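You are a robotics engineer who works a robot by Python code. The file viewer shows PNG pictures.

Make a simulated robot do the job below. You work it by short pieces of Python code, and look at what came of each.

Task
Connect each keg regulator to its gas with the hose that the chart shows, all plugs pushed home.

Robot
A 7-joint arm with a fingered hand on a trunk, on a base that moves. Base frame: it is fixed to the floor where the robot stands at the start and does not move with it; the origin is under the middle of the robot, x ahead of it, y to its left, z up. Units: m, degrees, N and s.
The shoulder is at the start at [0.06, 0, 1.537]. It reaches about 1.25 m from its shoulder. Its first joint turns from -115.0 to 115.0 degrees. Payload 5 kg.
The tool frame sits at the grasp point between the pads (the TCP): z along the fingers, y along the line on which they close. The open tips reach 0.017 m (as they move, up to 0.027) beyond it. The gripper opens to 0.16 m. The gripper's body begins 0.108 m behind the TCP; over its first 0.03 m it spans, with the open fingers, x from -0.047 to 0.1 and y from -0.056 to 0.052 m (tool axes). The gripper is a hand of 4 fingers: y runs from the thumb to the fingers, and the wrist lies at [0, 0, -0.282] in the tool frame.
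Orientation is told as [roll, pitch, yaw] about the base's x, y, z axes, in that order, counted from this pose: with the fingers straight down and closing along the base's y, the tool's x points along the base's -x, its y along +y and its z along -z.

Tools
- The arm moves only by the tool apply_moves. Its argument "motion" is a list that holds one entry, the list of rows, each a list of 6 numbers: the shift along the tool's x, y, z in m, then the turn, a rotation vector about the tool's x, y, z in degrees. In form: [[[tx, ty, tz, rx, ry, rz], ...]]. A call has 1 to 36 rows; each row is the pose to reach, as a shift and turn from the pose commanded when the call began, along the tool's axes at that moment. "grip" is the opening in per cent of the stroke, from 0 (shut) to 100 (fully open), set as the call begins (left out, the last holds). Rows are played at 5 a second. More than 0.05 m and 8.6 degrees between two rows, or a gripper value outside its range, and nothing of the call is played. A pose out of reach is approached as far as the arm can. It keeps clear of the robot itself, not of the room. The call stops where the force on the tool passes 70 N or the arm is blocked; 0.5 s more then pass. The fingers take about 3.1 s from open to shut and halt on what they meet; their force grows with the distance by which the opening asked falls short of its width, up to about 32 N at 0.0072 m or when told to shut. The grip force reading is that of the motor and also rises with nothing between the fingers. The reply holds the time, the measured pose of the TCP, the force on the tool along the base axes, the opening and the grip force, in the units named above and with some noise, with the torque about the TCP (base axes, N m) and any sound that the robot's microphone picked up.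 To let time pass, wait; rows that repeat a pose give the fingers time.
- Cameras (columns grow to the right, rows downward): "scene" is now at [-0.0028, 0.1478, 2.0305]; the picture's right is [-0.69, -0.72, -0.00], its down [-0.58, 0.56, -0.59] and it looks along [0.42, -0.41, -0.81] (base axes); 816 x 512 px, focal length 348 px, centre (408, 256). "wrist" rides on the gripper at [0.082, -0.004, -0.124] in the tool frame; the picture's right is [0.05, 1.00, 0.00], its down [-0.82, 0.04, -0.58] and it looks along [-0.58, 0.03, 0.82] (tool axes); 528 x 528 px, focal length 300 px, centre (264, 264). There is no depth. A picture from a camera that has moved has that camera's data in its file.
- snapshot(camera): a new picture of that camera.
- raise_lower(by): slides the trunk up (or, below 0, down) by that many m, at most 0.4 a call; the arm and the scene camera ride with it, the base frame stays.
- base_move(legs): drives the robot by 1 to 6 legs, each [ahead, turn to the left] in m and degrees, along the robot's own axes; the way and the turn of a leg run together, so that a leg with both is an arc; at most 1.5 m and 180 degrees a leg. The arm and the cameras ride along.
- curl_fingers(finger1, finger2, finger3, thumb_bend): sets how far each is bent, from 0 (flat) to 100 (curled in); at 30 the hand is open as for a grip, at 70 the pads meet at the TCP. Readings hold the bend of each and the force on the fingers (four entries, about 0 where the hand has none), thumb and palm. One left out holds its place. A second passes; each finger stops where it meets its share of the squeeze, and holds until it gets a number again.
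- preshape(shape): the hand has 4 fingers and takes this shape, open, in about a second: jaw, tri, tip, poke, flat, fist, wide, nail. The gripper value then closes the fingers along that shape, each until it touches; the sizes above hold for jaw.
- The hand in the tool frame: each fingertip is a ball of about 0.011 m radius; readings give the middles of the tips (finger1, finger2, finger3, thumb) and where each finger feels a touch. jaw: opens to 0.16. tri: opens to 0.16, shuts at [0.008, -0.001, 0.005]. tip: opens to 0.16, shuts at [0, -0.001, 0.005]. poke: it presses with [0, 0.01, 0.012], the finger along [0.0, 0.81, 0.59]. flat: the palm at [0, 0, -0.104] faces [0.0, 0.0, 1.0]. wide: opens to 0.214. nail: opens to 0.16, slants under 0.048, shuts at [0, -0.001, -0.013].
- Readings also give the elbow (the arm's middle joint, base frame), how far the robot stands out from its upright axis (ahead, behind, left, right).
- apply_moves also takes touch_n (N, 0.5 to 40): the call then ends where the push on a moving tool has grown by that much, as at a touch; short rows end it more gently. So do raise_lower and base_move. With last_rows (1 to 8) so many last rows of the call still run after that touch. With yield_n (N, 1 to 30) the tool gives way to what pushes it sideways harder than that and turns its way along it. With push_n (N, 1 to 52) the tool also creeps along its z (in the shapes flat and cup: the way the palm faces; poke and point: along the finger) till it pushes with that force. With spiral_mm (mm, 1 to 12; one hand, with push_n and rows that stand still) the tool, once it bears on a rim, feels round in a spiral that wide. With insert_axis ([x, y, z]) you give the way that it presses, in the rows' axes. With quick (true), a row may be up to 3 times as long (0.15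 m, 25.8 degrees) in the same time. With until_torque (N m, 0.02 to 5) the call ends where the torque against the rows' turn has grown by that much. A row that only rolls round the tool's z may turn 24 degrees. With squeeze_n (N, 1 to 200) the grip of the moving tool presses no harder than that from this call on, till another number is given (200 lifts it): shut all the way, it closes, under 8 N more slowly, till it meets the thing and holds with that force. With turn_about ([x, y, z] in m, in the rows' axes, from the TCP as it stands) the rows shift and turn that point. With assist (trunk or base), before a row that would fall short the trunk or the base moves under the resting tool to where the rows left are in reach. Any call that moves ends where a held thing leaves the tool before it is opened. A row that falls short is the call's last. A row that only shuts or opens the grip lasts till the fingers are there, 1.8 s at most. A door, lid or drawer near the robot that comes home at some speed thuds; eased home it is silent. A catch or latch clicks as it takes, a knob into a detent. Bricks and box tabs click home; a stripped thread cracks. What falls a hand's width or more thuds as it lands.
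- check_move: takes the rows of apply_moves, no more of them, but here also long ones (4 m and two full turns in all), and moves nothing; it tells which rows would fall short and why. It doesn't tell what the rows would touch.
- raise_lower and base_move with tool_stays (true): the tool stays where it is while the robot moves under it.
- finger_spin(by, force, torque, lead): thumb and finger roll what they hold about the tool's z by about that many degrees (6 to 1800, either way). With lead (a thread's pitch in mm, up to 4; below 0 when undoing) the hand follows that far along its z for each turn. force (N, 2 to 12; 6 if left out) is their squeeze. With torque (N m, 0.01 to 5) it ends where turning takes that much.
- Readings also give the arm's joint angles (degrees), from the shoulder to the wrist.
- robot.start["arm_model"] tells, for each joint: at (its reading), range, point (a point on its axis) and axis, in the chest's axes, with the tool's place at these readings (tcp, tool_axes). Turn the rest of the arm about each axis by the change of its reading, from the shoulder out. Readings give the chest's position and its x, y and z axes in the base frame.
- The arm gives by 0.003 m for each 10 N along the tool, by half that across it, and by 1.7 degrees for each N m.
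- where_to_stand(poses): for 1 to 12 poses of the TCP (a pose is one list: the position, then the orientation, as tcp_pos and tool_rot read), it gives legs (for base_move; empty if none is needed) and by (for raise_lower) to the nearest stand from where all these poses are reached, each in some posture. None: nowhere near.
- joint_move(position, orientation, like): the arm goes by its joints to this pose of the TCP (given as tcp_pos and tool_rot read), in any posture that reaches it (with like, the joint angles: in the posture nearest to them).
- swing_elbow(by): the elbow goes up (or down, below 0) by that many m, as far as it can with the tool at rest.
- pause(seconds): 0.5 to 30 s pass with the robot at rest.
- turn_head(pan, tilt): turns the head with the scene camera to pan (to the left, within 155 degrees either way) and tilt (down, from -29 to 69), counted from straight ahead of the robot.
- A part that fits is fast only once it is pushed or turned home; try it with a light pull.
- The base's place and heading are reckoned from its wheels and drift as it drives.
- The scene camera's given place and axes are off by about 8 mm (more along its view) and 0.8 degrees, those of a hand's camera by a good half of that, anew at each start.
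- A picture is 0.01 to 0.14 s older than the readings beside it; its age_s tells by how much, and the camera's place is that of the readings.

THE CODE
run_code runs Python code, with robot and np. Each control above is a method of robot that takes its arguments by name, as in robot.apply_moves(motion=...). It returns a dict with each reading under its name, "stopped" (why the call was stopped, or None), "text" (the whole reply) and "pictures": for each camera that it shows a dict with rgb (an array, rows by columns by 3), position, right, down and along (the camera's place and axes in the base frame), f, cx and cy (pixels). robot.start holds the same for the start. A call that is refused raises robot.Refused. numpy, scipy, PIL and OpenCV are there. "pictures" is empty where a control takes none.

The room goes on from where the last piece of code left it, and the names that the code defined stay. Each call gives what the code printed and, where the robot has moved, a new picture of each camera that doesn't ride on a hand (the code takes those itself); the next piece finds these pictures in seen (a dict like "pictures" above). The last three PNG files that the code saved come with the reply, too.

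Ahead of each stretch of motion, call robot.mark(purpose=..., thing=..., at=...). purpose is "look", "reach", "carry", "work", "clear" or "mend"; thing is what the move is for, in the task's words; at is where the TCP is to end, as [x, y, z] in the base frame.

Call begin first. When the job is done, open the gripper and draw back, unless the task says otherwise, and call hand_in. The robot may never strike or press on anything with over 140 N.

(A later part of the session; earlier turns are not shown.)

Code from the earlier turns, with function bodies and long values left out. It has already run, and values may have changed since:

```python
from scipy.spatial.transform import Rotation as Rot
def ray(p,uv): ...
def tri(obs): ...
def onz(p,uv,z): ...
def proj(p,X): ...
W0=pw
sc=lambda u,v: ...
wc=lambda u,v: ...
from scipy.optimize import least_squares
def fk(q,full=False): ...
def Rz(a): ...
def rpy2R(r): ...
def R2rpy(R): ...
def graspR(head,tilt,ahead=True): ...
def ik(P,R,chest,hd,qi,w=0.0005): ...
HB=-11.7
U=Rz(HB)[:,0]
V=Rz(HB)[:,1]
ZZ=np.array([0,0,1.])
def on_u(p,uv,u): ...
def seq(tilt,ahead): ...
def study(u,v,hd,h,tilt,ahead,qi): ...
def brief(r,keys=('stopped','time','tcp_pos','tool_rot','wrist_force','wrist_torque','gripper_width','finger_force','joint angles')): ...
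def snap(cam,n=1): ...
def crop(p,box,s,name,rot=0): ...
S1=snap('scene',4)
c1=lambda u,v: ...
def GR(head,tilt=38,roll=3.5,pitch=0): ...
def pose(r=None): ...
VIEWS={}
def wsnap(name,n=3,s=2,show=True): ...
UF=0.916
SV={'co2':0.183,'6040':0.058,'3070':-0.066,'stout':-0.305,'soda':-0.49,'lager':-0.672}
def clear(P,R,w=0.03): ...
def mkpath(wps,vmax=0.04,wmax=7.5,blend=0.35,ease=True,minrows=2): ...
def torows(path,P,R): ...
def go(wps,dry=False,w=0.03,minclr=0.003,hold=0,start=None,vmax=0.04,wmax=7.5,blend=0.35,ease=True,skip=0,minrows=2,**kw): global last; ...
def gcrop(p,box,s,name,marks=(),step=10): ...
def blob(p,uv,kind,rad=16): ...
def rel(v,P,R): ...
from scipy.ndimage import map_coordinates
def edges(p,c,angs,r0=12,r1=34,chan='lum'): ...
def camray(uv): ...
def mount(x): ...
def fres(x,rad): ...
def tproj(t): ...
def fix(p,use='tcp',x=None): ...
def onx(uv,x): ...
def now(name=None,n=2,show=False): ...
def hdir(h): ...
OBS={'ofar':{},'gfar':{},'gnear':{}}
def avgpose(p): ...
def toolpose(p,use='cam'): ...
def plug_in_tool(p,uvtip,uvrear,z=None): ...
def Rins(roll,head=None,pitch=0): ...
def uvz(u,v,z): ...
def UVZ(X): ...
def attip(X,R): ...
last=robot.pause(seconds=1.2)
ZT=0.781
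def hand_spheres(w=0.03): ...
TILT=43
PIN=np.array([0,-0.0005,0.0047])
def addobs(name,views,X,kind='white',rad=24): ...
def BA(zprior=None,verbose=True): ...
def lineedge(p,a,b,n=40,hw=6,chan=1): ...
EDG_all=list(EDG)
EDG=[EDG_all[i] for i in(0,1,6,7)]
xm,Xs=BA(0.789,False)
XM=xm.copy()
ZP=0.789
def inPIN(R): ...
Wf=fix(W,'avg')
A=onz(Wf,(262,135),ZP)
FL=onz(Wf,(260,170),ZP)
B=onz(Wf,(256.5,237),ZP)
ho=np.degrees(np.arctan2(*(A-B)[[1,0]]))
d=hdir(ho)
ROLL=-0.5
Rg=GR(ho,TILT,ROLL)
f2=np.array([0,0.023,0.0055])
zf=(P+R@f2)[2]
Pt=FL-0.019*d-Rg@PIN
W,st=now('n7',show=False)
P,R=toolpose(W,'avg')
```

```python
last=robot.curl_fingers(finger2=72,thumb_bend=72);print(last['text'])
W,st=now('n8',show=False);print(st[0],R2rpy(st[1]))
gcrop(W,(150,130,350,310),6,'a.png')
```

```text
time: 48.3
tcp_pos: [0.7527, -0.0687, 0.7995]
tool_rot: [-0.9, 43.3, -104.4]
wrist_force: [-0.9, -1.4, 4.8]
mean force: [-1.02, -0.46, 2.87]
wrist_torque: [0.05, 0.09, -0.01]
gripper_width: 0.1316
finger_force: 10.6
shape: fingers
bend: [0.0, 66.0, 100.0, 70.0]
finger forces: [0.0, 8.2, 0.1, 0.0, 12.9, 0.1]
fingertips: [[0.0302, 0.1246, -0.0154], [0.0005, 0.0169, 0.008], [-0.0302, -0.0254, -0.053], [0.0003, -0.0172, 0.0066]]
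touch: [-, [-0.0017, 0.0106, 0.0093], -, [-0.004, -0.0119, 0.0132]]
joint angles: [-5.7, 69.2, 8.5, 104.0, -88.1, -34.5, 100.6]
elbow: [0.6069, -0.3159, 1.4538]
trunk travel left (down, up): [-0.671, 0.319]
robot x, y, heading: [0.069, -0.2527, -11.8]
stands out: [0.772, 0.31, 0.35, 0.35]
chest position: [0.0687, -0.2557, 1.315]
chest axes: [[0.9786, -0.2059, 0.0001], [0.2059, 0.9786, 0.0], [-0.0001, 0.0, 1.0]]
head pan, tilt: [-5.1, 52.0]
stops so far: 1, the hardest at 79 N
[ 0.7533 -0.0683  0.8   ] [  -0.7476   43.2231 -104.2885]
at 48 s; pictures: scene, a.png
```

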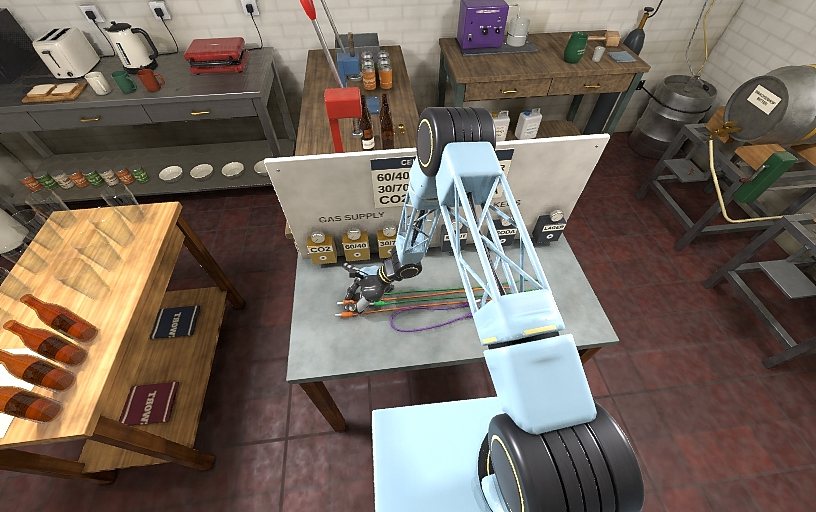

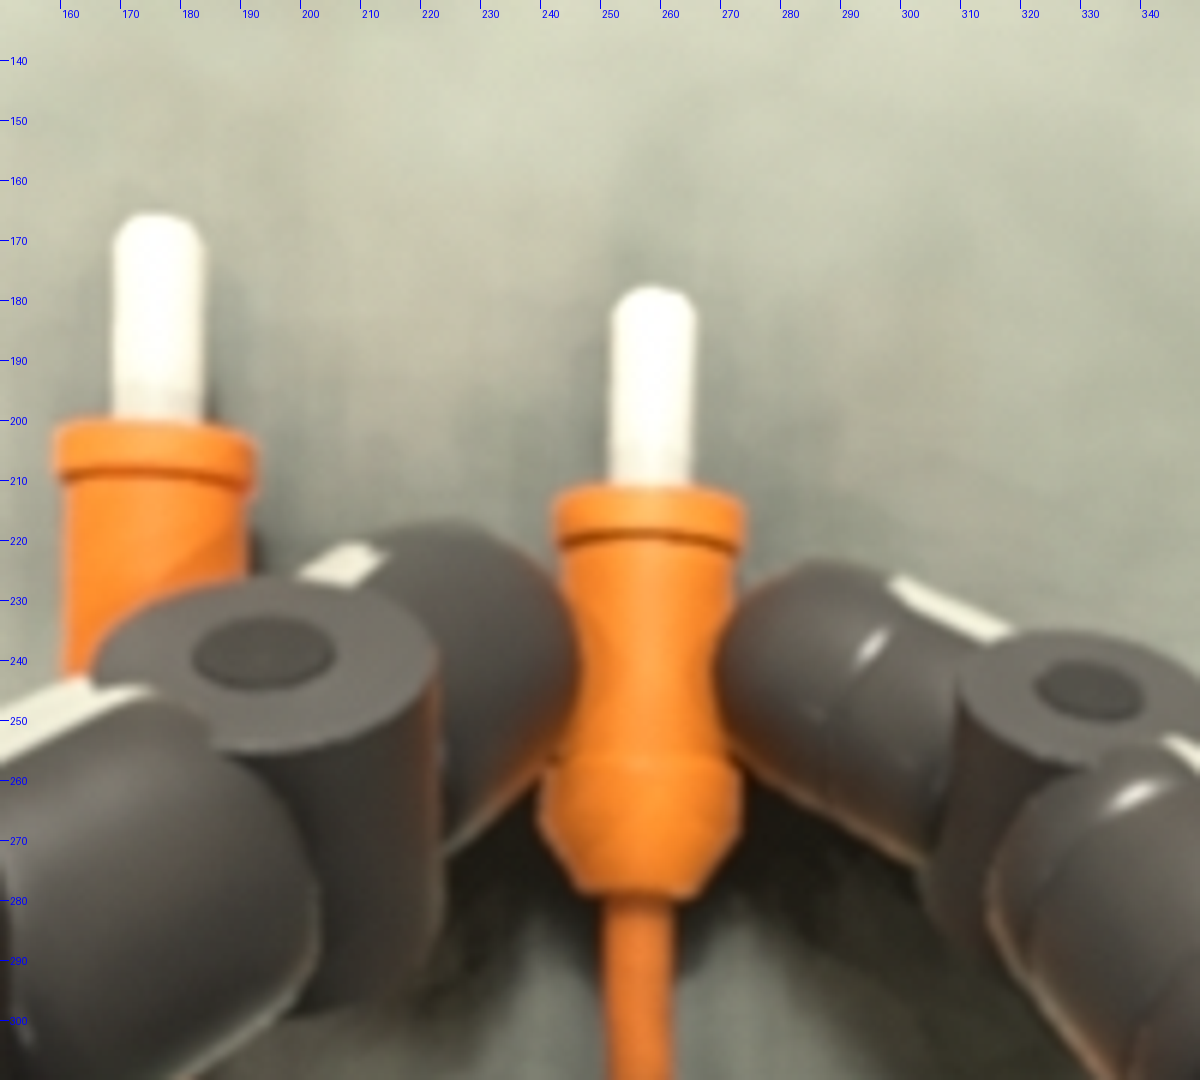

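```python
robot.mark(purpose='carry',thing='orange hose plug to SODA regulator',at=[0.77,-0.66,0.84])
P,R=toolpose(W,'avg')
go([(P+0.028*ZZ-0.003*d,R)],start=(P,R),vmax=0.007)
print(last['bend'],last['finger forces'],last.get('touch'),last['fingertips'])
W,st=now('n9',show=False);print(st[0],R2rpy(st[1]))
gcrop(W,(150,130,350,310),6,'a.png')
```

```text
6 rows, clearance {'table': np.float64(0.0062), 'board/blocks': np.float64(0.0285)}
{'stopped': None, 'time': 49.8, 'tcp_pos': [0.7534, -0.0717, 0.8268], 'tool_rot': [-0.6, 43.1, -104.3], 'wrist_force': [1.1, 0.0, -0.1], 'wrist_torque': [-0.02, 0.04, 0.02], 'gripper_width': 0.1317, 'finger_force': 7.9, 'joint angles': [-5.7, 66.1, 8.4, 106.2, -88.8, -34.7, 102.0]}
[0.0, 66.0, 100.0, 70.0] [0.0, 7.9, 0.0, 0.0, 8.0, 0.1] [None, [-0.0019, 0.0097, 0.0101], None, [-0.0023, -0.007, 0.0092]] [[0.0302, 0.1246, -0.0154], [0.0005, 0.0169, 0.008], [-0.0302, -0.0254, -0.053], [0.0003, -0.0172, 0.0066]]
[ 0.7525 -0.0695  0.8261] [  -0.6435   43.1547 -104.2928]
at 50 s; pictures: scene, a.png
```

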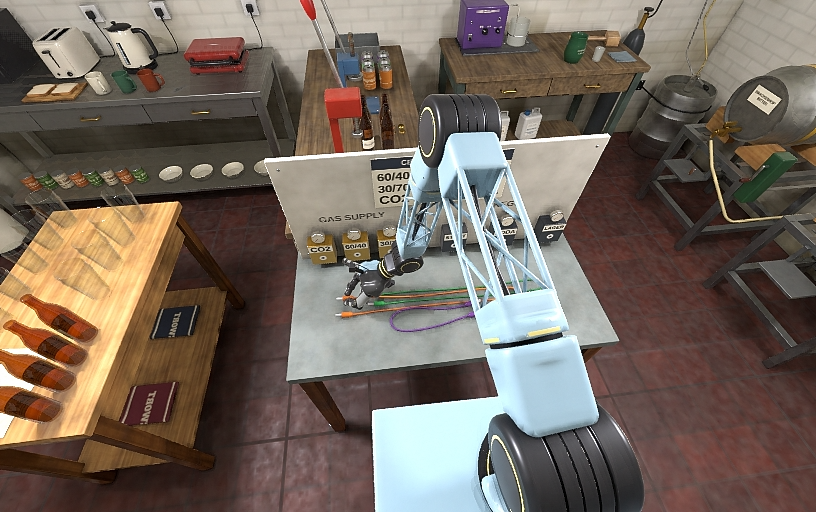

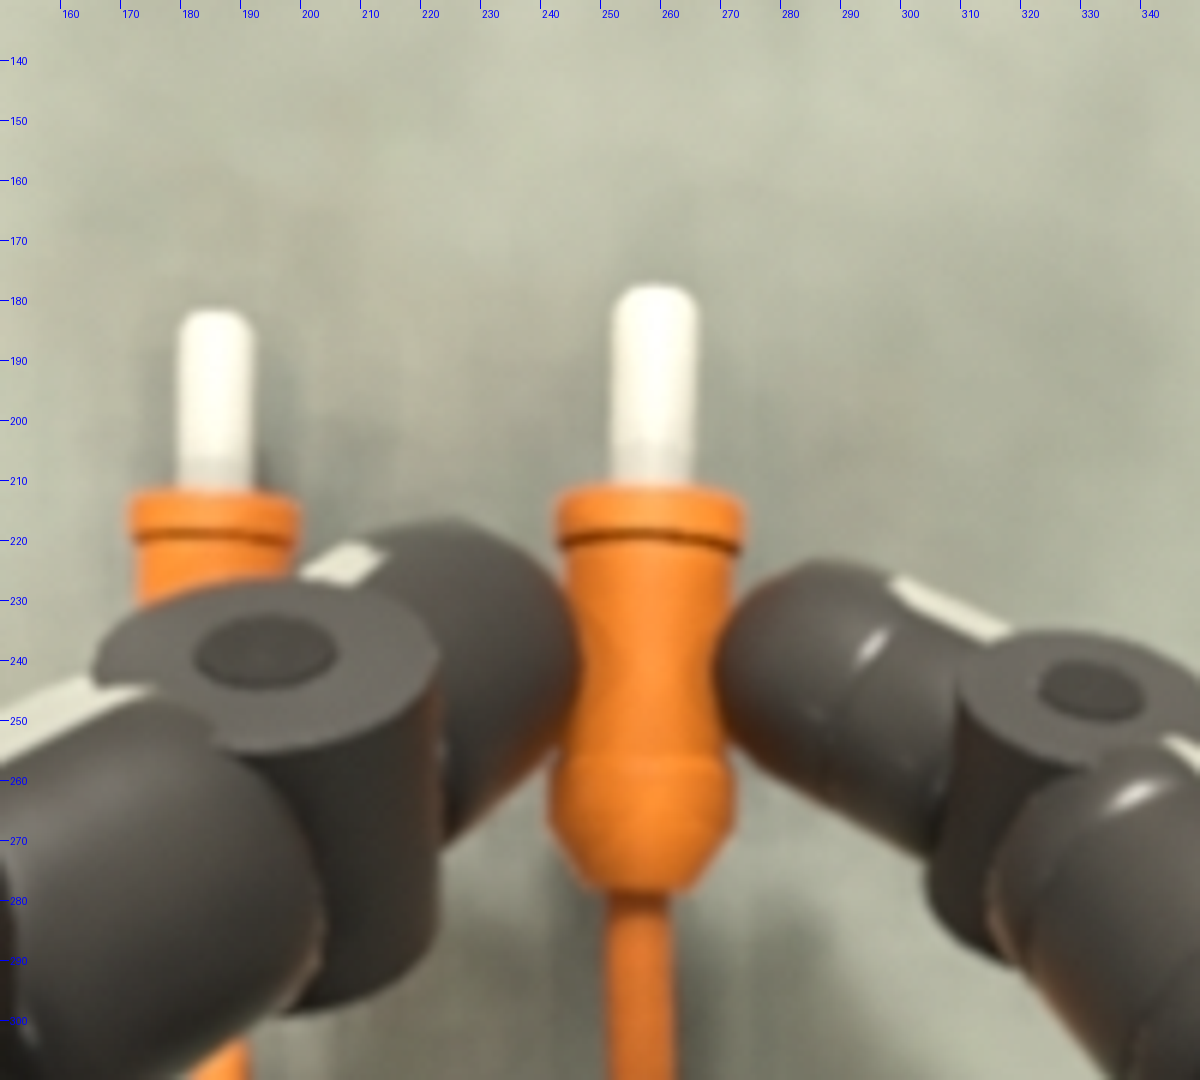

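```python
UPS=np.array([0.0025,0.0085,0.0])
Wf=fix(VIEWS['n7'],'avg')
M=[onz(Wf,uv,ZP+h) for uv,h in zip([(254.5,176.7),(252.8,219.5),(249.7,280.3)],UPS)]
dd=M[0]-M[2];dd[2]=0;dd/=np.linalg.norm(dd);SS=np.array([(m-M[0])@dd for m in M]);print('axial',SS)
Rn=GR(0,TILT,ROLL);FW=Rn.T@np.array([1.,0,0]);LF=Rn.T@np.array([0,1.,0]);UP=Rn.T@ZZ
def plugfit(uvs,h0,sh=0.0005,verbose=True):
    def mod(x):
        a=FW*np.cos(x[3])*np.cos(x[4])+LF*np.sin(x[3])*np.cos(x[4])+UP*np.sin(x[4]);up=np.cross(a,np.cross(UP,a));up/=np.linalg.norm(up)
        c=PIN+x[0]*FW+x[1]*LF+x[2]*UP
        T=c+0.038*a
        return T,a,[T+s_*a+h*up for s_,h in zip(SS,UPS)]
    def f(x):return np.r_[np.ravel([tproj(m)-np.array(uv) for m,uv in zip(mod(x)[2],uvs)])/.35,(x[2]-h0)/sh,x[4]/np.radians(15)]
    s=least_squares(f,[0,0,h0,0,0],x_scale=[.001,.001,.001,.02,.02]);T,a,_=mod(s.x)
    if verbose:print('plug fwd,left,up',s.x[:3],'yaw,pitch',np.degrees(s.x[3:]),'res',np.round(s.fun,1))
    return T,a
P,R=toolpose(VIEWS['n8'],'avg');H0=ZP-(P+R@PIN)[2];print('H0',H0)
plugfit([(254.5,176.7),(252.8,219.5),(249.7,280.3)],ZP-(toolpose(VIEWS['n7'],'avg')[0]+R@PIN)[2])
plugfit([(259,177.8),(258.3,218.7),(256.2,279.5)],H0)
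TIPt,AXt=plugfit([(259.3,177.6),(258.5,218.7),(256.5,279.3)],H0)
Ri=Rins(0)
wps=[(uvz(0.752,0.055,0.862),GR(62,TILT,0)),(uvz(0.785,-0.10,0.875),GR(20,TILT,0)),(uvz(0.80,-0.27,0.875),GR(-3,TILT,0))]
go(wps,start=toolpose(W,'avg'),vmax=0.02,wmax=4.5)
print(last['bend'],last['finger forces'],last.get('touch'))
W,st=now('s2',3,show=True)
gcrop(W,(150,130,350,310),6,'a.png')
```

```text
axial [ 0.     -0.0259 -0.0565]
H0 -0.007310311231584654
plug fwd,left,up [-0.0003  0.001  -0.0064] yaw,pitch [ 0.1176 -0.185 ] res [ 0.6  0.  -1.  -0.   0.5  0.   0.  -0. ]
plug fwd,left,up [ 0.0003 -0.0021 -0.0073] yaw,pitch [ 1.0687 -2.7825] res [ 0.4  0.  -0.7  0.1  0.3 -0.2  0.1 -0.2]
plug fwd,left,up [ 0.0004 -0.0022 -0.0073] yaw,pitch [ 1.0684 -2.5182] res [ 0.3 -0.  -0.5 -0.1  0.2  0.1 -0.  -0.2]
23 rows, clearance {'table': np.float64(0.0355), 'board/blocks': np.float64(0.0273)}
{'stopped': 'stopped in row 22: the held thing left the tool; the commanded pose is now the measured one', 'time': 54.8, 'tcp_pos': [0.7328, -0.3949, 0.873], 'tool_rot': [-0.3, 42.7, -178.8], 'wrist_force': [-0.1, -0.1, -0.3], 'wrist_torque': [-0.01, -0.03, 0.03], 'gripper_width': 0.1285, 'finger_force': 0.0, 'joint angles': [5.0, 57.8, -0.7, 128.9, -17.6, -49.2, 88.2]}
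[0.0, 72.0, 100.0, 36.0] [0.1, 0.2, 0.0, 0.0, 0.0, 0.1] None
at 55 s; pictures: scene, w.png, a.png
```

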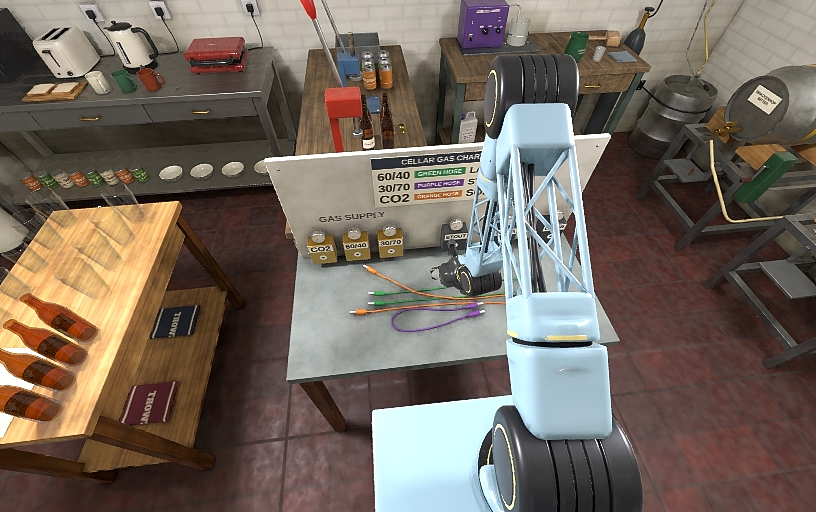

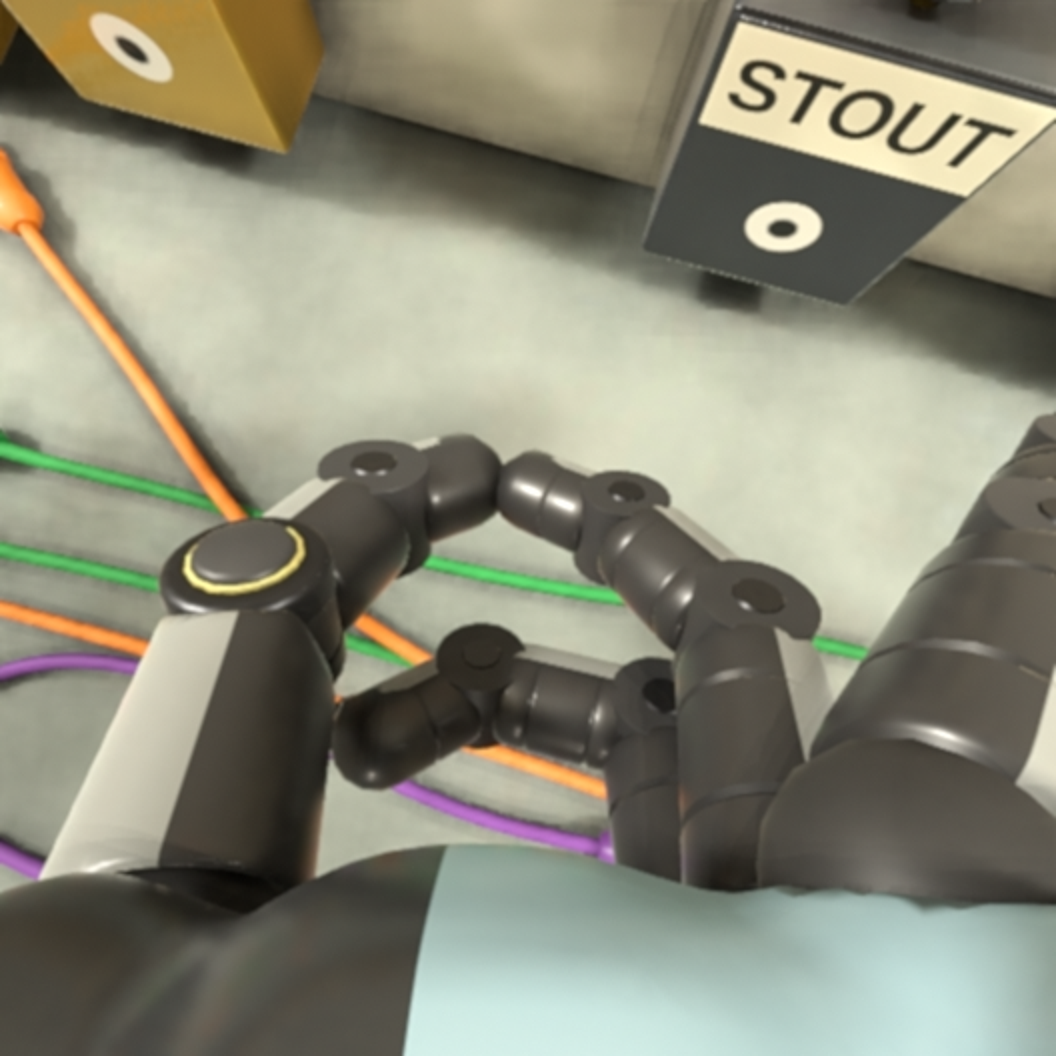

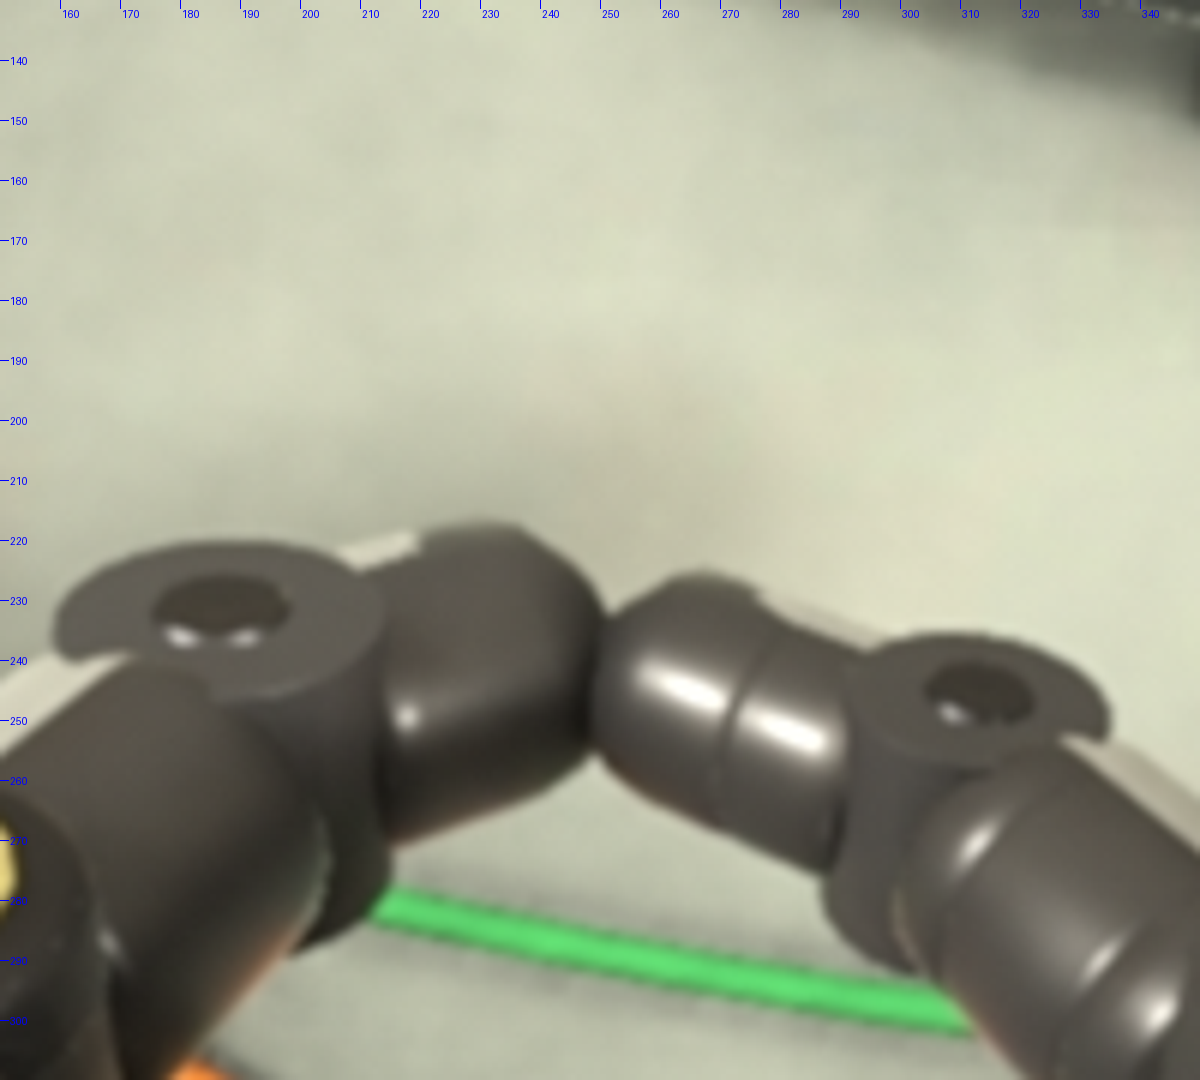

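```python
print(last['text'])
S3=snap('scene',4);crop(S3,(290,220,590,360),6,'a.png')
```

```text
time: 54.8
tcp_pos: [0.7328, -0.3949, 0.873]
tool_rot: [-0.3, 42.7, -178.8]
wrist_force: [-0.1, -0.1, -0.3]
wrist_torque: [-0.01, -0.03, 0.03]
gripper_width: 0.1285
finger_force: 0.0
shape: fingers
bend: [0.0, 72.0, 100.0, 36.0]
finger forces: [0.1, 0.2, 0.0, 0.0, 0.0, 0.1]
fingertips: [[0.0306, 0.126, -0.0156], [-0.0004, 0.0056, 0.0028], [-0.0302, -0.0254, -0.053], [0.0, -0.0132, 0.0053]]
joint angles: [5.0, 57.8, -0.7, 128.9, -17.6, -49.2, 88.2]
elbow: [0.5546, -0.3984, 1.5443]
joints allow a turn about the tool's z of: [200.0, -220.0]
trunk travel left (down, up): [-0.67, 0.32]
robot x, y, heading: [0.069, -0.2527, -11.8]
stands out: [0.736, 0.31, 0.35, 0.35]
chest position: [0.0692, -0.2557, 1.3141]
chest axes: [[0.9786, -0.2058, 0.0], [0.2058, 0.9786, 0.0], [0.0, 0.0, 1.0]]
head pan, tilt: [-5.0, 52.0]
stops so far: 1, the hardest at 79 N
stopped in row 22: the held thing left the tool; the commanded pose is now the measured one
at 55 s; pictures: a.png
```

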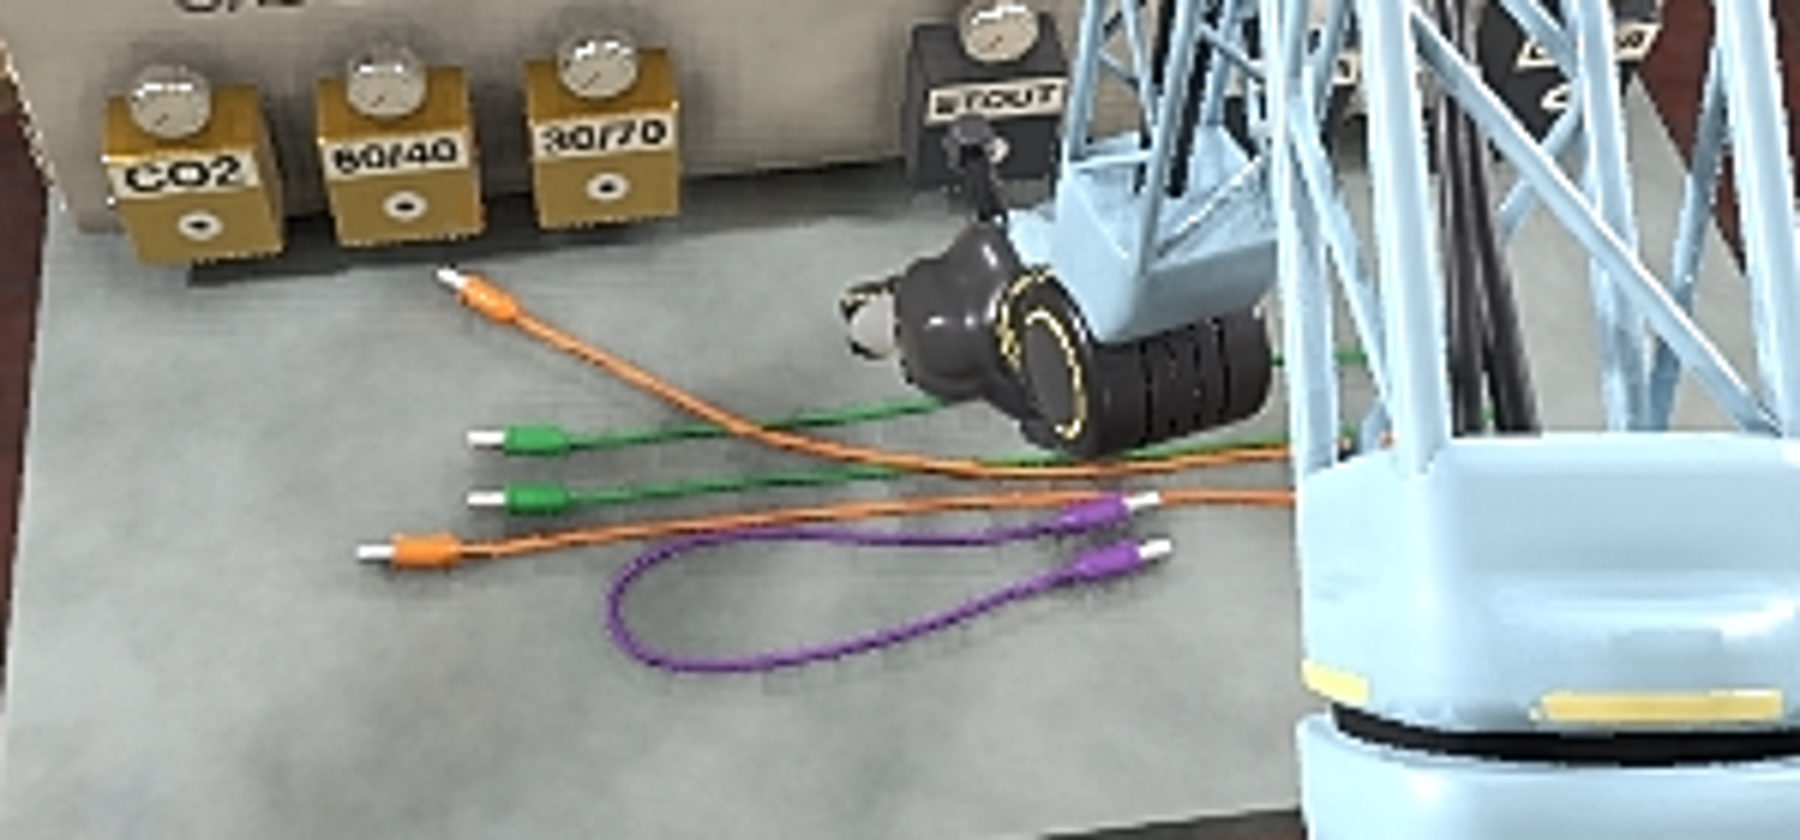

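```python
last=robot.pause(seconds=1.0);print(last['bend'],last['finger forces'],last['fingertips'],last['finger_force'])
W,st=now('s3',3,show=True)
b1=blob(W,(391,114),'dark',12)[0];b2=blob(W,(65,24),'dark',12)[0];print(b1,b2)
Wf=fix(W,'avg')
print('3070',UVZ(tri([(Wf,b2),(fix(VIEWS['c0'],'avg'),(438.5,219.6))])[0]))
for u in(0.91,0.916,0.92):print(u,UVZ(on_u(Wf,b1,u)),UVZ(on_u(Wf,b2,u)))
gcrop(W,(300,0,528,170),6,'a.png')
```

```text
[0.0, 72.0, 100.0, 36.0] [0.1, 0.0, 0.0, 0.1, 0.0, 0.0] [[0.0306, 0.126, -0.0156], [-0.0004, 0.0056, 0.0028], [-0.0302, -0.0254, -0.053], [0.0, -0.0132, 0.0053]] 0.0
[390.8229 114.305 ] [65.6058 24.8787]
3070 [ 0.9166 -0.0697  0.8351]
0.91 [ 0.91   -0.2965  0.8467] [ 0.91   -0.078   0.8442]
0.916 [ 0.916  -0.2987  0.8391] [ 0.916  -0.0709  0.8365]
0.92 [ 0.92   -0.3002  0.8341] [ 0.92   -0.0661  0.8314]
at 56 s; pictures: scene, w.png, a.png
```

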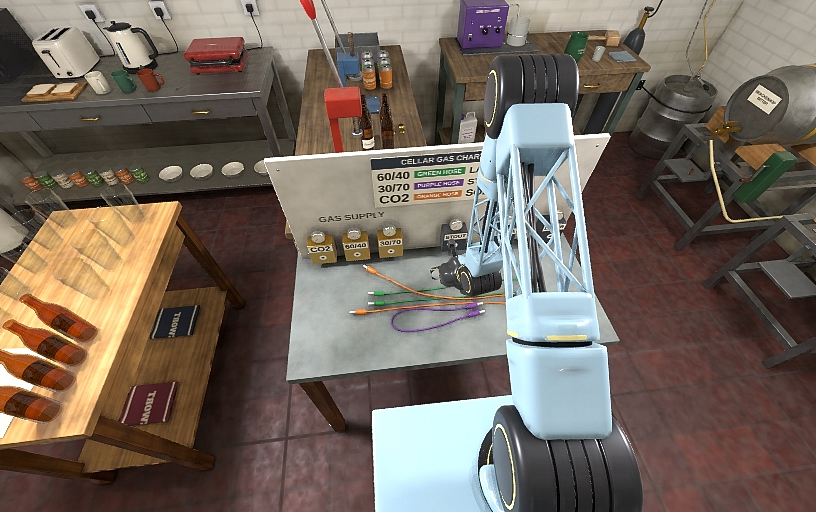

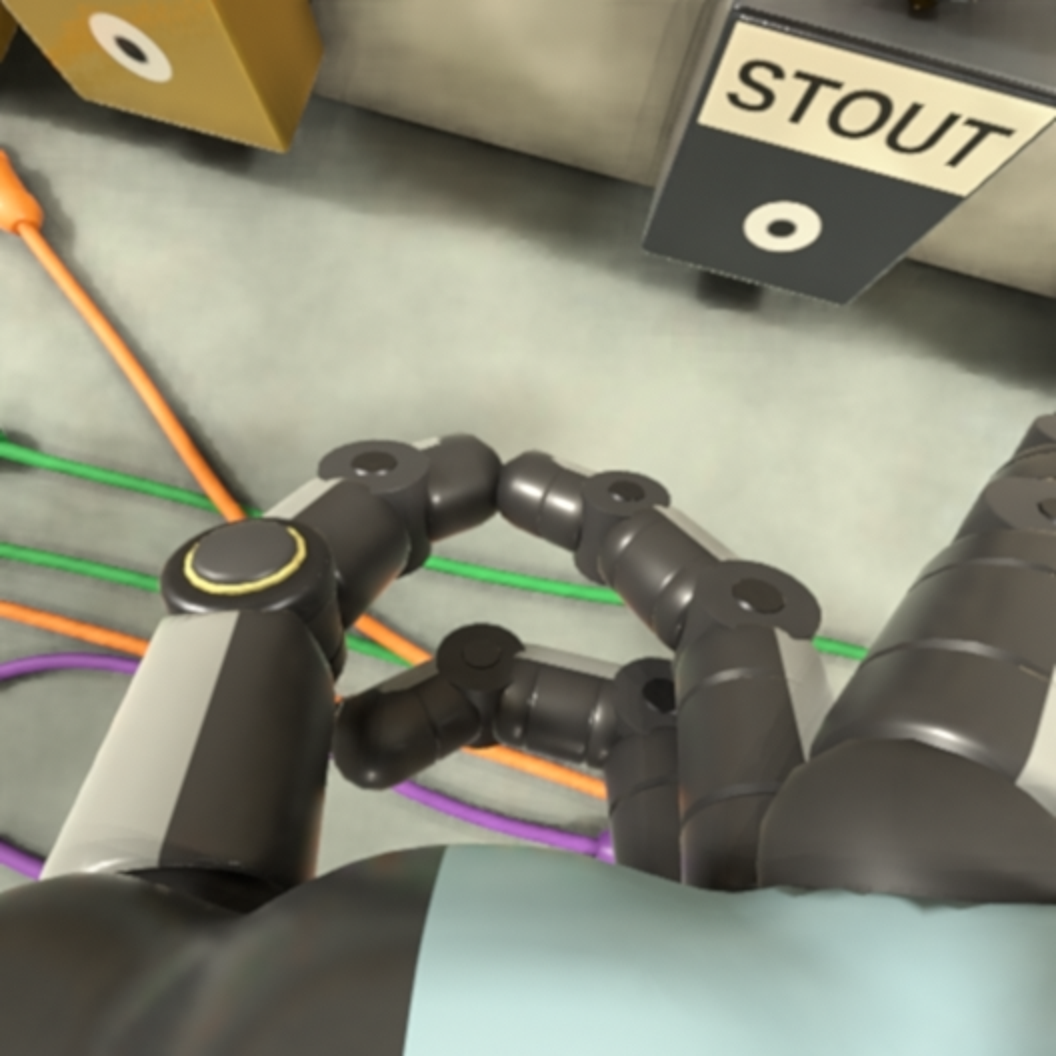

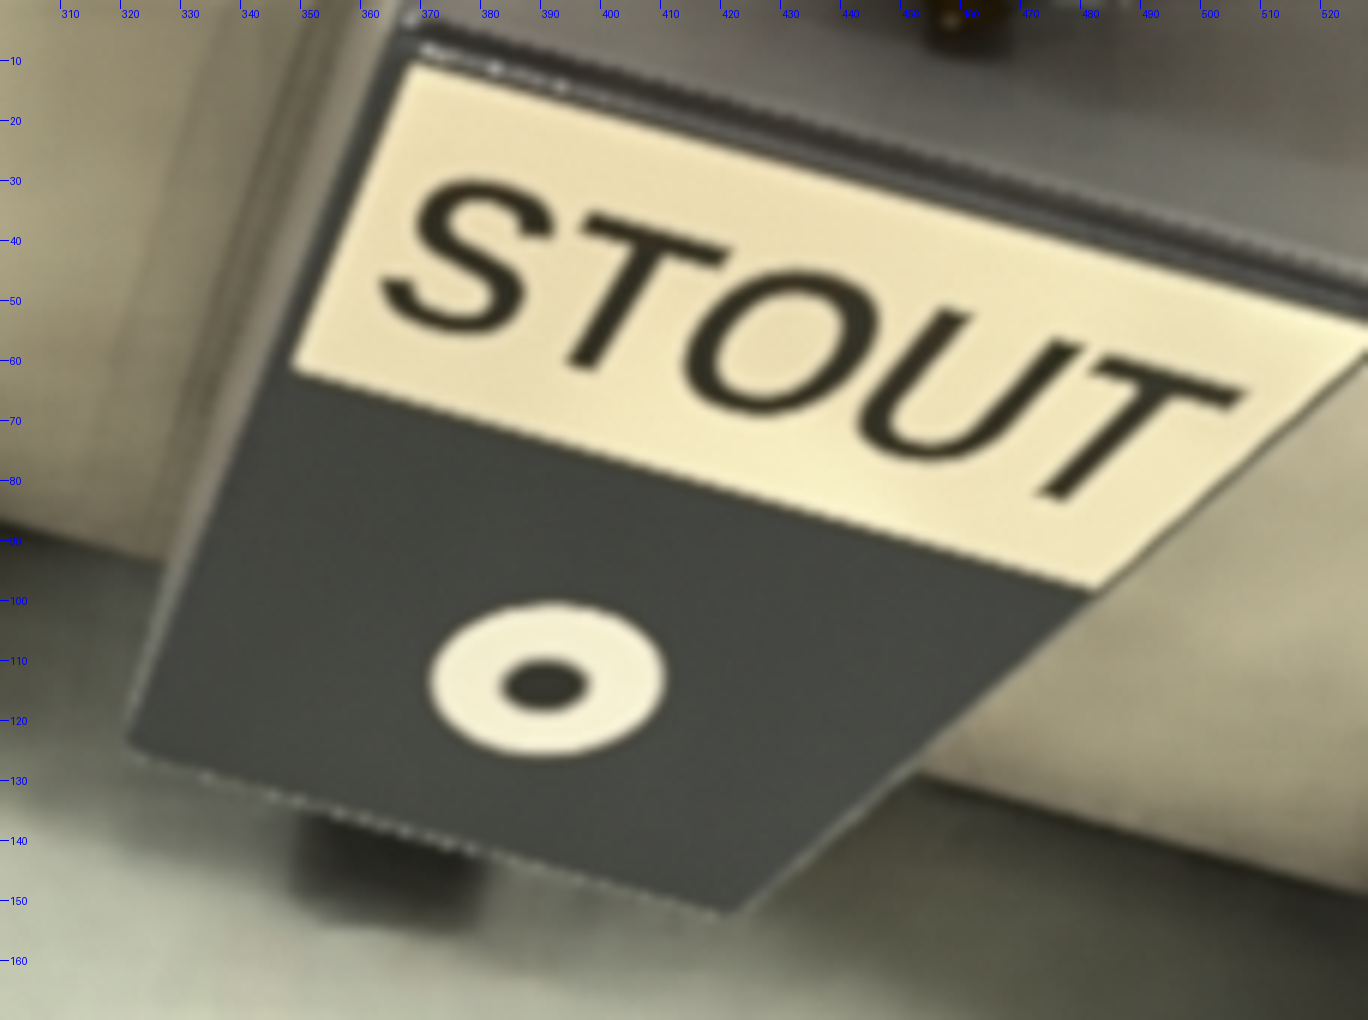

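```python
c3=lambda u,v:(290+u/6,220+v/6)
OBSS=[(c3(200,225),uvz(.916,.1727,.8335)),(c3(404,205),uvz(.916,.051,.834)),(c3(606,186),uvz(.9165,-.0697,.835)),(c3(468,438),uvz(.7773,.0255,.789)),(c3(468,498),uvz(.7387,.0268,.789))]
def sfix(S,x):
    q=dict(S);Rw=np.array([S['right'],S['down'],S['along']]).T;Rw2=Rw@Rot.from_rotvec(x[3:]).as_matrix()
    q.update(position=S['position']+Rw@x[:3],right=Rw2[:,0],down=Rw2[:,1],along=Rw2[:,2]);return q
OBSS2=OBSS+[(c3(1558,100),uvz(.916,-.672,.835))]
s=least_squares(lambda x:np.r_[np.ravel([(proj(sfix(S3,x),X)-np.array(uv))/.4 for uv,X in OBSS]),x[:3]/np.array([.008,.008,.015]),x[3:]/np.radians(.8)],np.zeros(6),x_scale=.01)
XS=s.x;print(XS[:3],np.degrees(XS[3:]),np.round(s.fun,1))
S3f=sfix(S3,XS)
def hd(A,B):d_=UVZ(A)-UVZ(B);return round(np.degrees(np.arctan2(d_[1],d_[0])),1)
for n,a,b in [('ofar',(438,271),(520,318)),('onear',(358,552),(462,551)),('gfar',(468,438),(568,441)),('gnear',(468,498),(570,498)),('pfar',(1160,498),(1062,520)),('pnear',(1172,545),(1072,572))]:
    A=onz(S3f,c3(*a),ZP);B=onz(S3f,c3(*b),ZP);print(n,UVZ(A),UVZ(B),'table heading',hd(A,B))
print('ofar rear by wrist',UVZ(onz(Wf,(12,113),ZP)),UVZ(onz(Wf,(60,180),ZP-.003)))
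S1f=sfix(S1,XS)
for n,uv in [('co2',(212,343)),('stout',(997,273)),('soda',(1287,247)),('lager',(1571,222))]:print(n,UVZ(onz(S1f,c1(*uv),.835)))
print('top edge',UVZ(on_u(Wf,(368,5),.917)),UVZ(on_u(Wf,(527,48),.917)),'bottom',UVZ(on_u(Wf,(321,124),.917)),UVZ(on_u(Wf,(421,152.5),.917)))
print('stem front',UVZ(onz(Wf,(460,10),.903)),'board foot',UVZ(onz(Wf,(327,93),ZT)),UVZ(onz(Wf,(500,142),ZT)))
for n,uv in [('gauge bottom 6040',(386,117)),('gauge mid',(386,85)),('gauge top face',(386,58))]:
    print(n,[UVZ(on_u(S3f,c3(*uv),u)) for u in(.925,.935)])
```

```text
[ 0.0013  0.0012 -0.007 ] [-0.3725  0.7927  1.182 ] [-0.1 -0.   0.7  0.2  0.6 -0.3 -0.7  0.4 -0.4 -0.2  0.2  0.2 -0.5 -0.5  1.   1.5]
ofar [0.8986 0.0372 0.789 ] [ 0.858  -0.0103  0.789 ] table heading 49.4
onear [0.7112 0.0883 0.789 ] [0.7051 0.0311 0.789 ] table heading 83.9
gfar [0.7777 0.0245 0.789 ] [ 0.769  -0.0324  0.789 ] table heading 81.3
gnear [0.7383 0.0263 0.789 ] [ 0.7316 -0.0307  0.789 ] table heading 83.3
pfar [ 0.6929 -0.3602  0.789 ] [ 0.6855 -0.3024  0.789 ] table heading -82.7
pnear [ 0.663  -0.3595  0.789 ] [ 0.6531 -0.3008  0.789 ] table heading -80.4
ofar rear by wrist [ 0.8648 -0.0142  0.789 ] [ 0.823  -0.0684  0.786 ]
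co2 [0.9145 0.1729 0.835 ]
stout [ 0.9169 -0.3009  0.835 ]
soda [ 0.9179 -0.4821  0.835 ]
lager [ 0.9186 -0.6629  0.835 ]
top edge [ 0.917  -0.258   0.9013] [ 0.917  -0.3339  0.9022] bottom [ 0.917  -0.2573  0.8075] [ 0.917  -0.3379  0.8074]
stem front [ 0.9258 -0.2995  0.903 ] board foot [ 0.9652 -0.2568  0.781 ] [ 0.9653 -0.4156  0.781 ]
gauge bottom 6040 [array([0.925 , 0.0538, 0.9052]), array([0.935 , 0.055 , 0.8936])]
gauge mid [array([0.925 , 0.0504, 0.9325]), array([0.935 , 0.0516, 0.9213])]
gauge top face [array([0.925 , 0.0477, 0.9547]), array([0.935 , 0.0488, 0.9438])]
at 56 s; pictures: none, as the robot has not moved
```

```python
SV.update({'co2':0.1728,'6040':0.051,'3070':-0.0697,'stout':-0.300,'soda':-0.482,'lager':-0.663});ZS=0.835
FB=[0,30,41,64,70,81,100]
FT=np.array([(.1246,-.0154),(.09,.007),(.066,.012),(.023,.0055),(.011,.006),(-.015,-.0063),(-.0254,-.053)])
FD=np.array([(.108,-.035),(.085,-.019),(.07,-.014),(.0415,-.0125),(.03,-.013),(.008,-.019),(-.003,-.037)])
FP=np.array([(.08,-.06),(.068,-.056),(.064,-.054),(.057,-.051),(.05,-.049),(.037,-.047),(.036,-.047)])
def fchain(x,b):return [(x,)+tuple(np.interp(b,FB,A[:,k]) for k in(0,1)) for A in(FT,FD,FP)]+[(x,.04,-.104)]
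B1=[0]
def hand_spheres(w=0.03):
    sp=[]
    chains=[fchain(.03,b) for b in B1]+[fchain(-.03,100),[(0,w/2+.011,.006),(0,w/2+.029,-.012),(0,.057,-.051),(0,.04,-.104)],[(0,-w/2-.012,.004),(0,-w/2-.021,-.019),(0,-.058,-.053),(0,-.04,-.104)]]
    for ch in chains:
        sp.append((np.array(ch[0]),0.012))
        for a,b in zip(ch[:-1],ch[1:]):
            for t in(.5,1):sp.append((np.array(a)*(1-t)+np.array(b)*t,0.013))
    for x in(-.035,.035):
        for y in(-.04,0,.04):
            for z in(-.12,-.16):sp.append((np.array([x,y,z]),0.018))
    sp+=[(np.array([.095,0,-.128]),.02),(np.array([0,0,-.22]),.05),(np.array([0,0,-.282]),.07)]
    return sp
def clear(P,R,w=0.03):
    sp=hand_spheres(w);X=np.array([P+R@c for c,_ in sp]);rad=np.array([r_ for _,r_ in sp]);u,v,z=X@U,X@V,X[:,2]
    dm=0.965-u
    for sv in SV.values():
        dm=np.minimum(dm,np.sqrt(np.maximum(UF-u,0)**2+np.maximum(abs(v-sv)-.042,0)**2+np.maximum(z-.903,0)**2))
        dm=np.minimum(dm,np.sqrt(np.maximum(UF+.005-u,0)**2+np.maximum(abs(v-sv)-.026,0)**2+np.maximum(z-.957,0)**2))
    return {'table':float((z-ZT-rad).min()),'board/blocks':float((dm-rad).min())}
TILT=40;ROLL=-0.5
def TG(h,tilt=None,roll=None):return GR(h+HB,TILT if tilt is None else tilt,ROLL if roll is None else roll)
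def atpin(u,v,z,R):return (uvz(u,v,z)-R@PIN,R)
B1=[70]
for h in(35,42,50):print(h,clear(*atpin(.872,-.003,.796,TG(h)),w=.024))
robot.mark(purpose='mend',thing='orange hose plug',at=[float(x) for x in uvz(.872,-.003,.796)])
last=robot.curl_fingers(finger1=70,finger2=64,thumb_bend=64);print(last['bend'],last['fingertips'])
B1=[20,40,70]
go([atpin(.825,-.05,.85,TG(38))],start=st,vmax=0.02,wmax=4,hold=1)
print(last['bend'],last['fingertips'])
W,st=now('p1',3,show=True)
```

```text
35 {'table': 0.0017991065589462278, 'board/blocks': 0.004920641621234142}
42 {'table': 0.0017991065589462278, 'board/blocks': 0.003603822626225951}
50 {'table': 0.0017991065589462278, 'board/blocks': -0.0006722451694394106}
[35.0, 64.0, 100.0, 64.0] [[0.0303, 0.0764, 0.0137], [0.0001, 0.0221, 0.0066], [-0.0302, -0.0254, -0.053], [-0.0002, -0.0247, 0.0034]]
12 rows, clearance {'table': 0.0558, 'board/blocks': 0.0023}
Traceback (most recent call last):
  File "code47", line 36, in <module>
    go([atpin(.825,-.05,.85,TG(38))],start=st,vmax=0.02,wmax=4,hold=1)
    ~~^^^^^^^^^^^^^^^^^^^^^^^^^^^^^^^^^^^^^^^^^^^^^^^^^^^^^^^^^^^^^^^^
  File "code14", line 55, in go
    assert m['board/blocks']>minclr,'too close'
           ^^^^^^^^^^^^^^^^^^^^^^^^
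AssertionError: too close
at 57 s; pictures: scene
```

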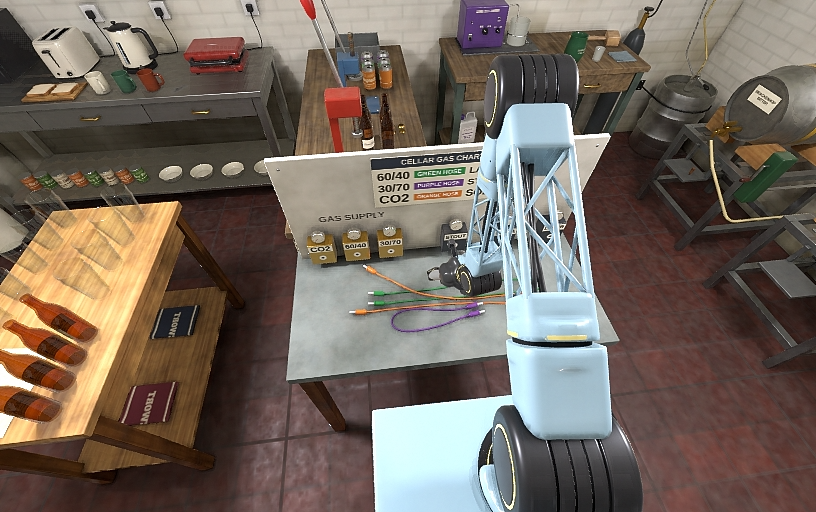

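```python
B1=[41,70]
go([atpin(.828,-.045,.84,TG(38))],start=st,vmax=0.02,wmax=4,hold=1)
print(last['bend'],last['fingertips'])
W,st=now('p1',3,show=True)
```

```text
13 rows, clearance {'table': 0.0458, 'board/blocks': 0.0132}
{'stopped': None, 'time': 59.9, 'tcp_pos': [0.7995, -0.2157, 0.8445], 'tool_rot': [-0.7, 40.1, -154.2], 'wrist_force': [-0.5, 0.2, -0.4], 'wrist_torque': [0.01, -0.02, -0.03], 'gripper_width': 0.0318, 'finger_force': 0.0, 'joint angles': [-3.9, 61.0, 5.0, 117.8, -28.6, -36.8, 85.8]}
[70.0, 64.0, 100.0, 64.0] [[0.0296, 0.0114, 0.0068], [0.0002, 0.023, 0.0072], [-0.0302, -0.0254, -0.053], [-0.0002, -0.0247, 0.0034]]
at 60 s; pictures: scene, w.png
```

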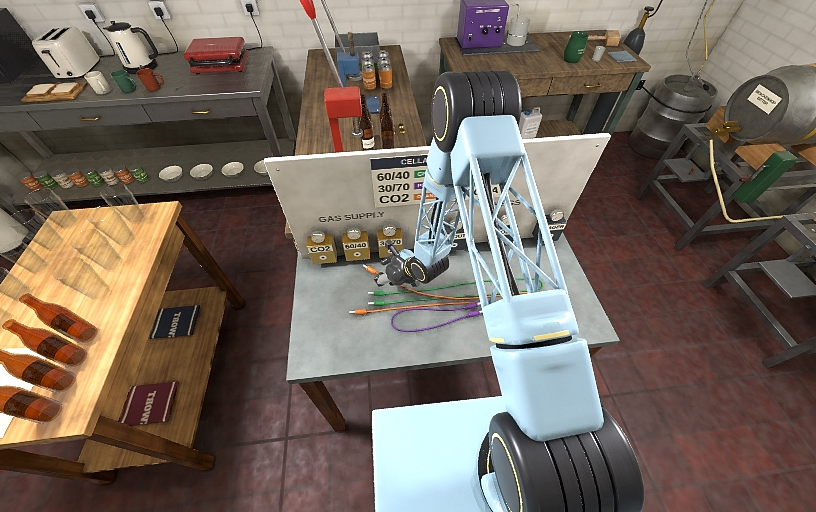

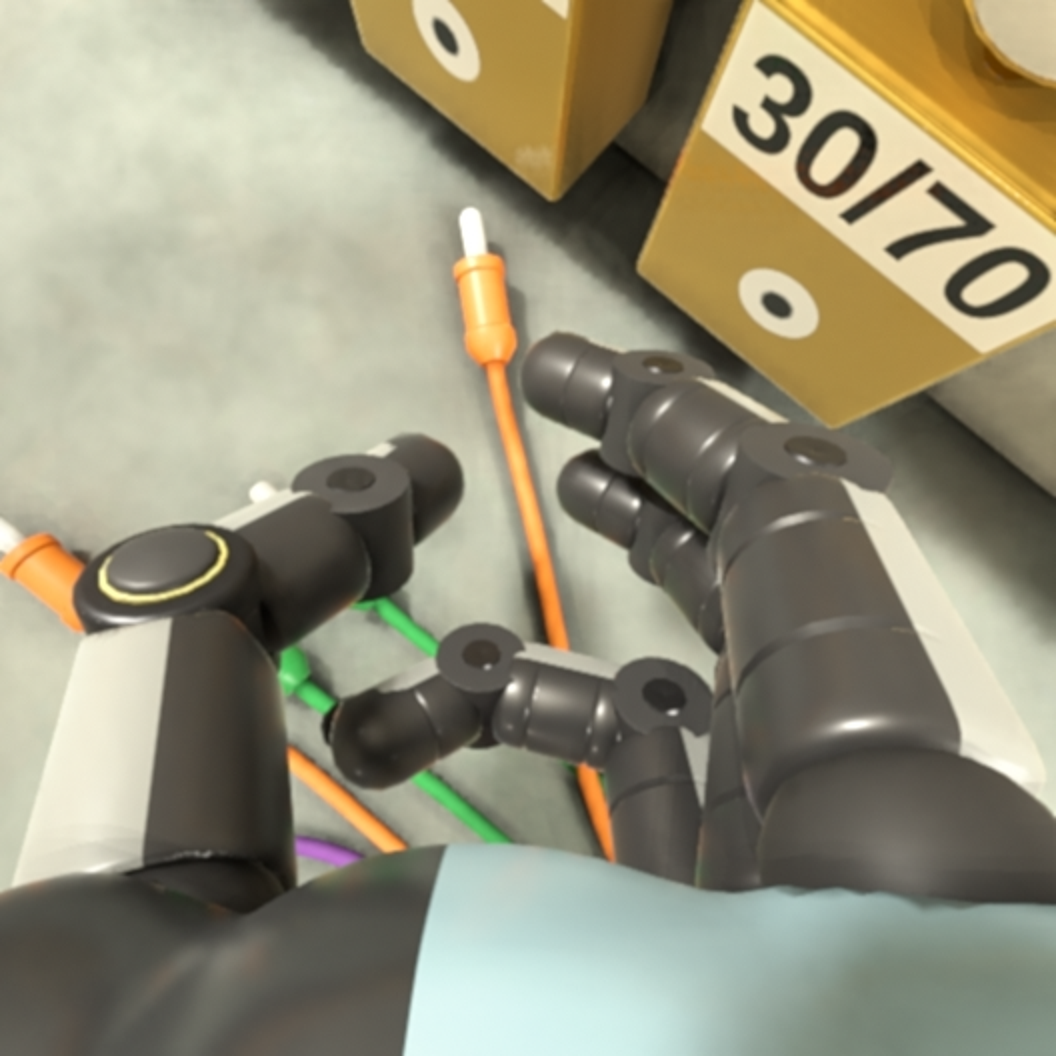

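```python
def lying(p,uvs,z=None):
    f_=fix(p,'avg');M=[onz(f_,uv,(z or ZP)+h) for uv,h in zip(uvs,UPS)]
    d_=M[0]-M[2];d_[2]=0;L=np.linalg.norm(d_);d_/=L
    T=np.mean([m-s_*d_ for m,s_ in zip(M,SS)],0);T[2]=z or ZP
    h=hd(M[0],M[2]);print('tip',UVZ(T),'heading',h,'len',round(L,4));return T,d_,h
gcrop(W,(200,90,280,200),9,'a.png')
OBS['6040']['p1']=blob(W,(223,18),'dark',12)[0];OBS['3070']={'c0':(438.5,219.6),'s3':(65.6,24.9),'p1':blob(W,(388,152),'dark',12)[0]}
xm,Xs=BA(0.789);XM=xm.copy();C,Rc=mount(XM)
T,d,h=lying(W,[(234.7,103.7),(239.5,131.5),(247.3,181.5)])
print('green far',UVZ(onz(fix(W,'avg'),(205,315),ZT+.003)),UVZ(onz(fix(W,'avg'),(288,388),ZT+.003)),UVZ(onz(fix(VIEWS['s3'],'avg'),(10,224),ZT+.003)),UVZ(onz(fix(VIEWS['s3'],'avg'),(100,250),ZT+.003)),UVZ(onz(fix(VIEWS['s3'],'avg'),(250,288),ZT+.003)))
print('green near',UVZ(onz(fix(W,'avg'),(160,350),ZT+.003)),UVZ(onz(fix(W,'avg'),(245,415),ZT+.003)))
```

```text
cost 47.5 n 103 mount [-0.0012  0.0042 -0.0043] [ 0.0569  0.3217 -0.4541] radii [0.01   0.0131]
   ofar [0.7534 0.12   0.7895]
   gfar [0.7776 0.0151 0.7888]
   gnear [0.739  0.0163 0.7895]
   ofar2 [0.7519 0.1178 0.7893]
   onear2 [0.7126 0.1235 0.7898]
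   co2 [0.9327 0.1845 0.8134]
   6040 [0.9143 0.0504 0.8369]
   3070 [ 0.9161 -0.0699  0.8361]
tip [0.9016 0.0344 0.789 ] heading 50.0 len 0.0565
green far [ 0.7754 -0.0483  0.784 ] [ 0.7752 -0.1239  0.784 ] [ 0.7778 -0.0428  0.784 ] [ 0.7776 -0.1169  0.784 ] [ 0.7813 -0.2391  0.784 ]
green near [ 0.7379 -0.0408  0.784 ] [ 0.7429 -0.113   0.784 ]
at 60 s; pictures: a.png
```

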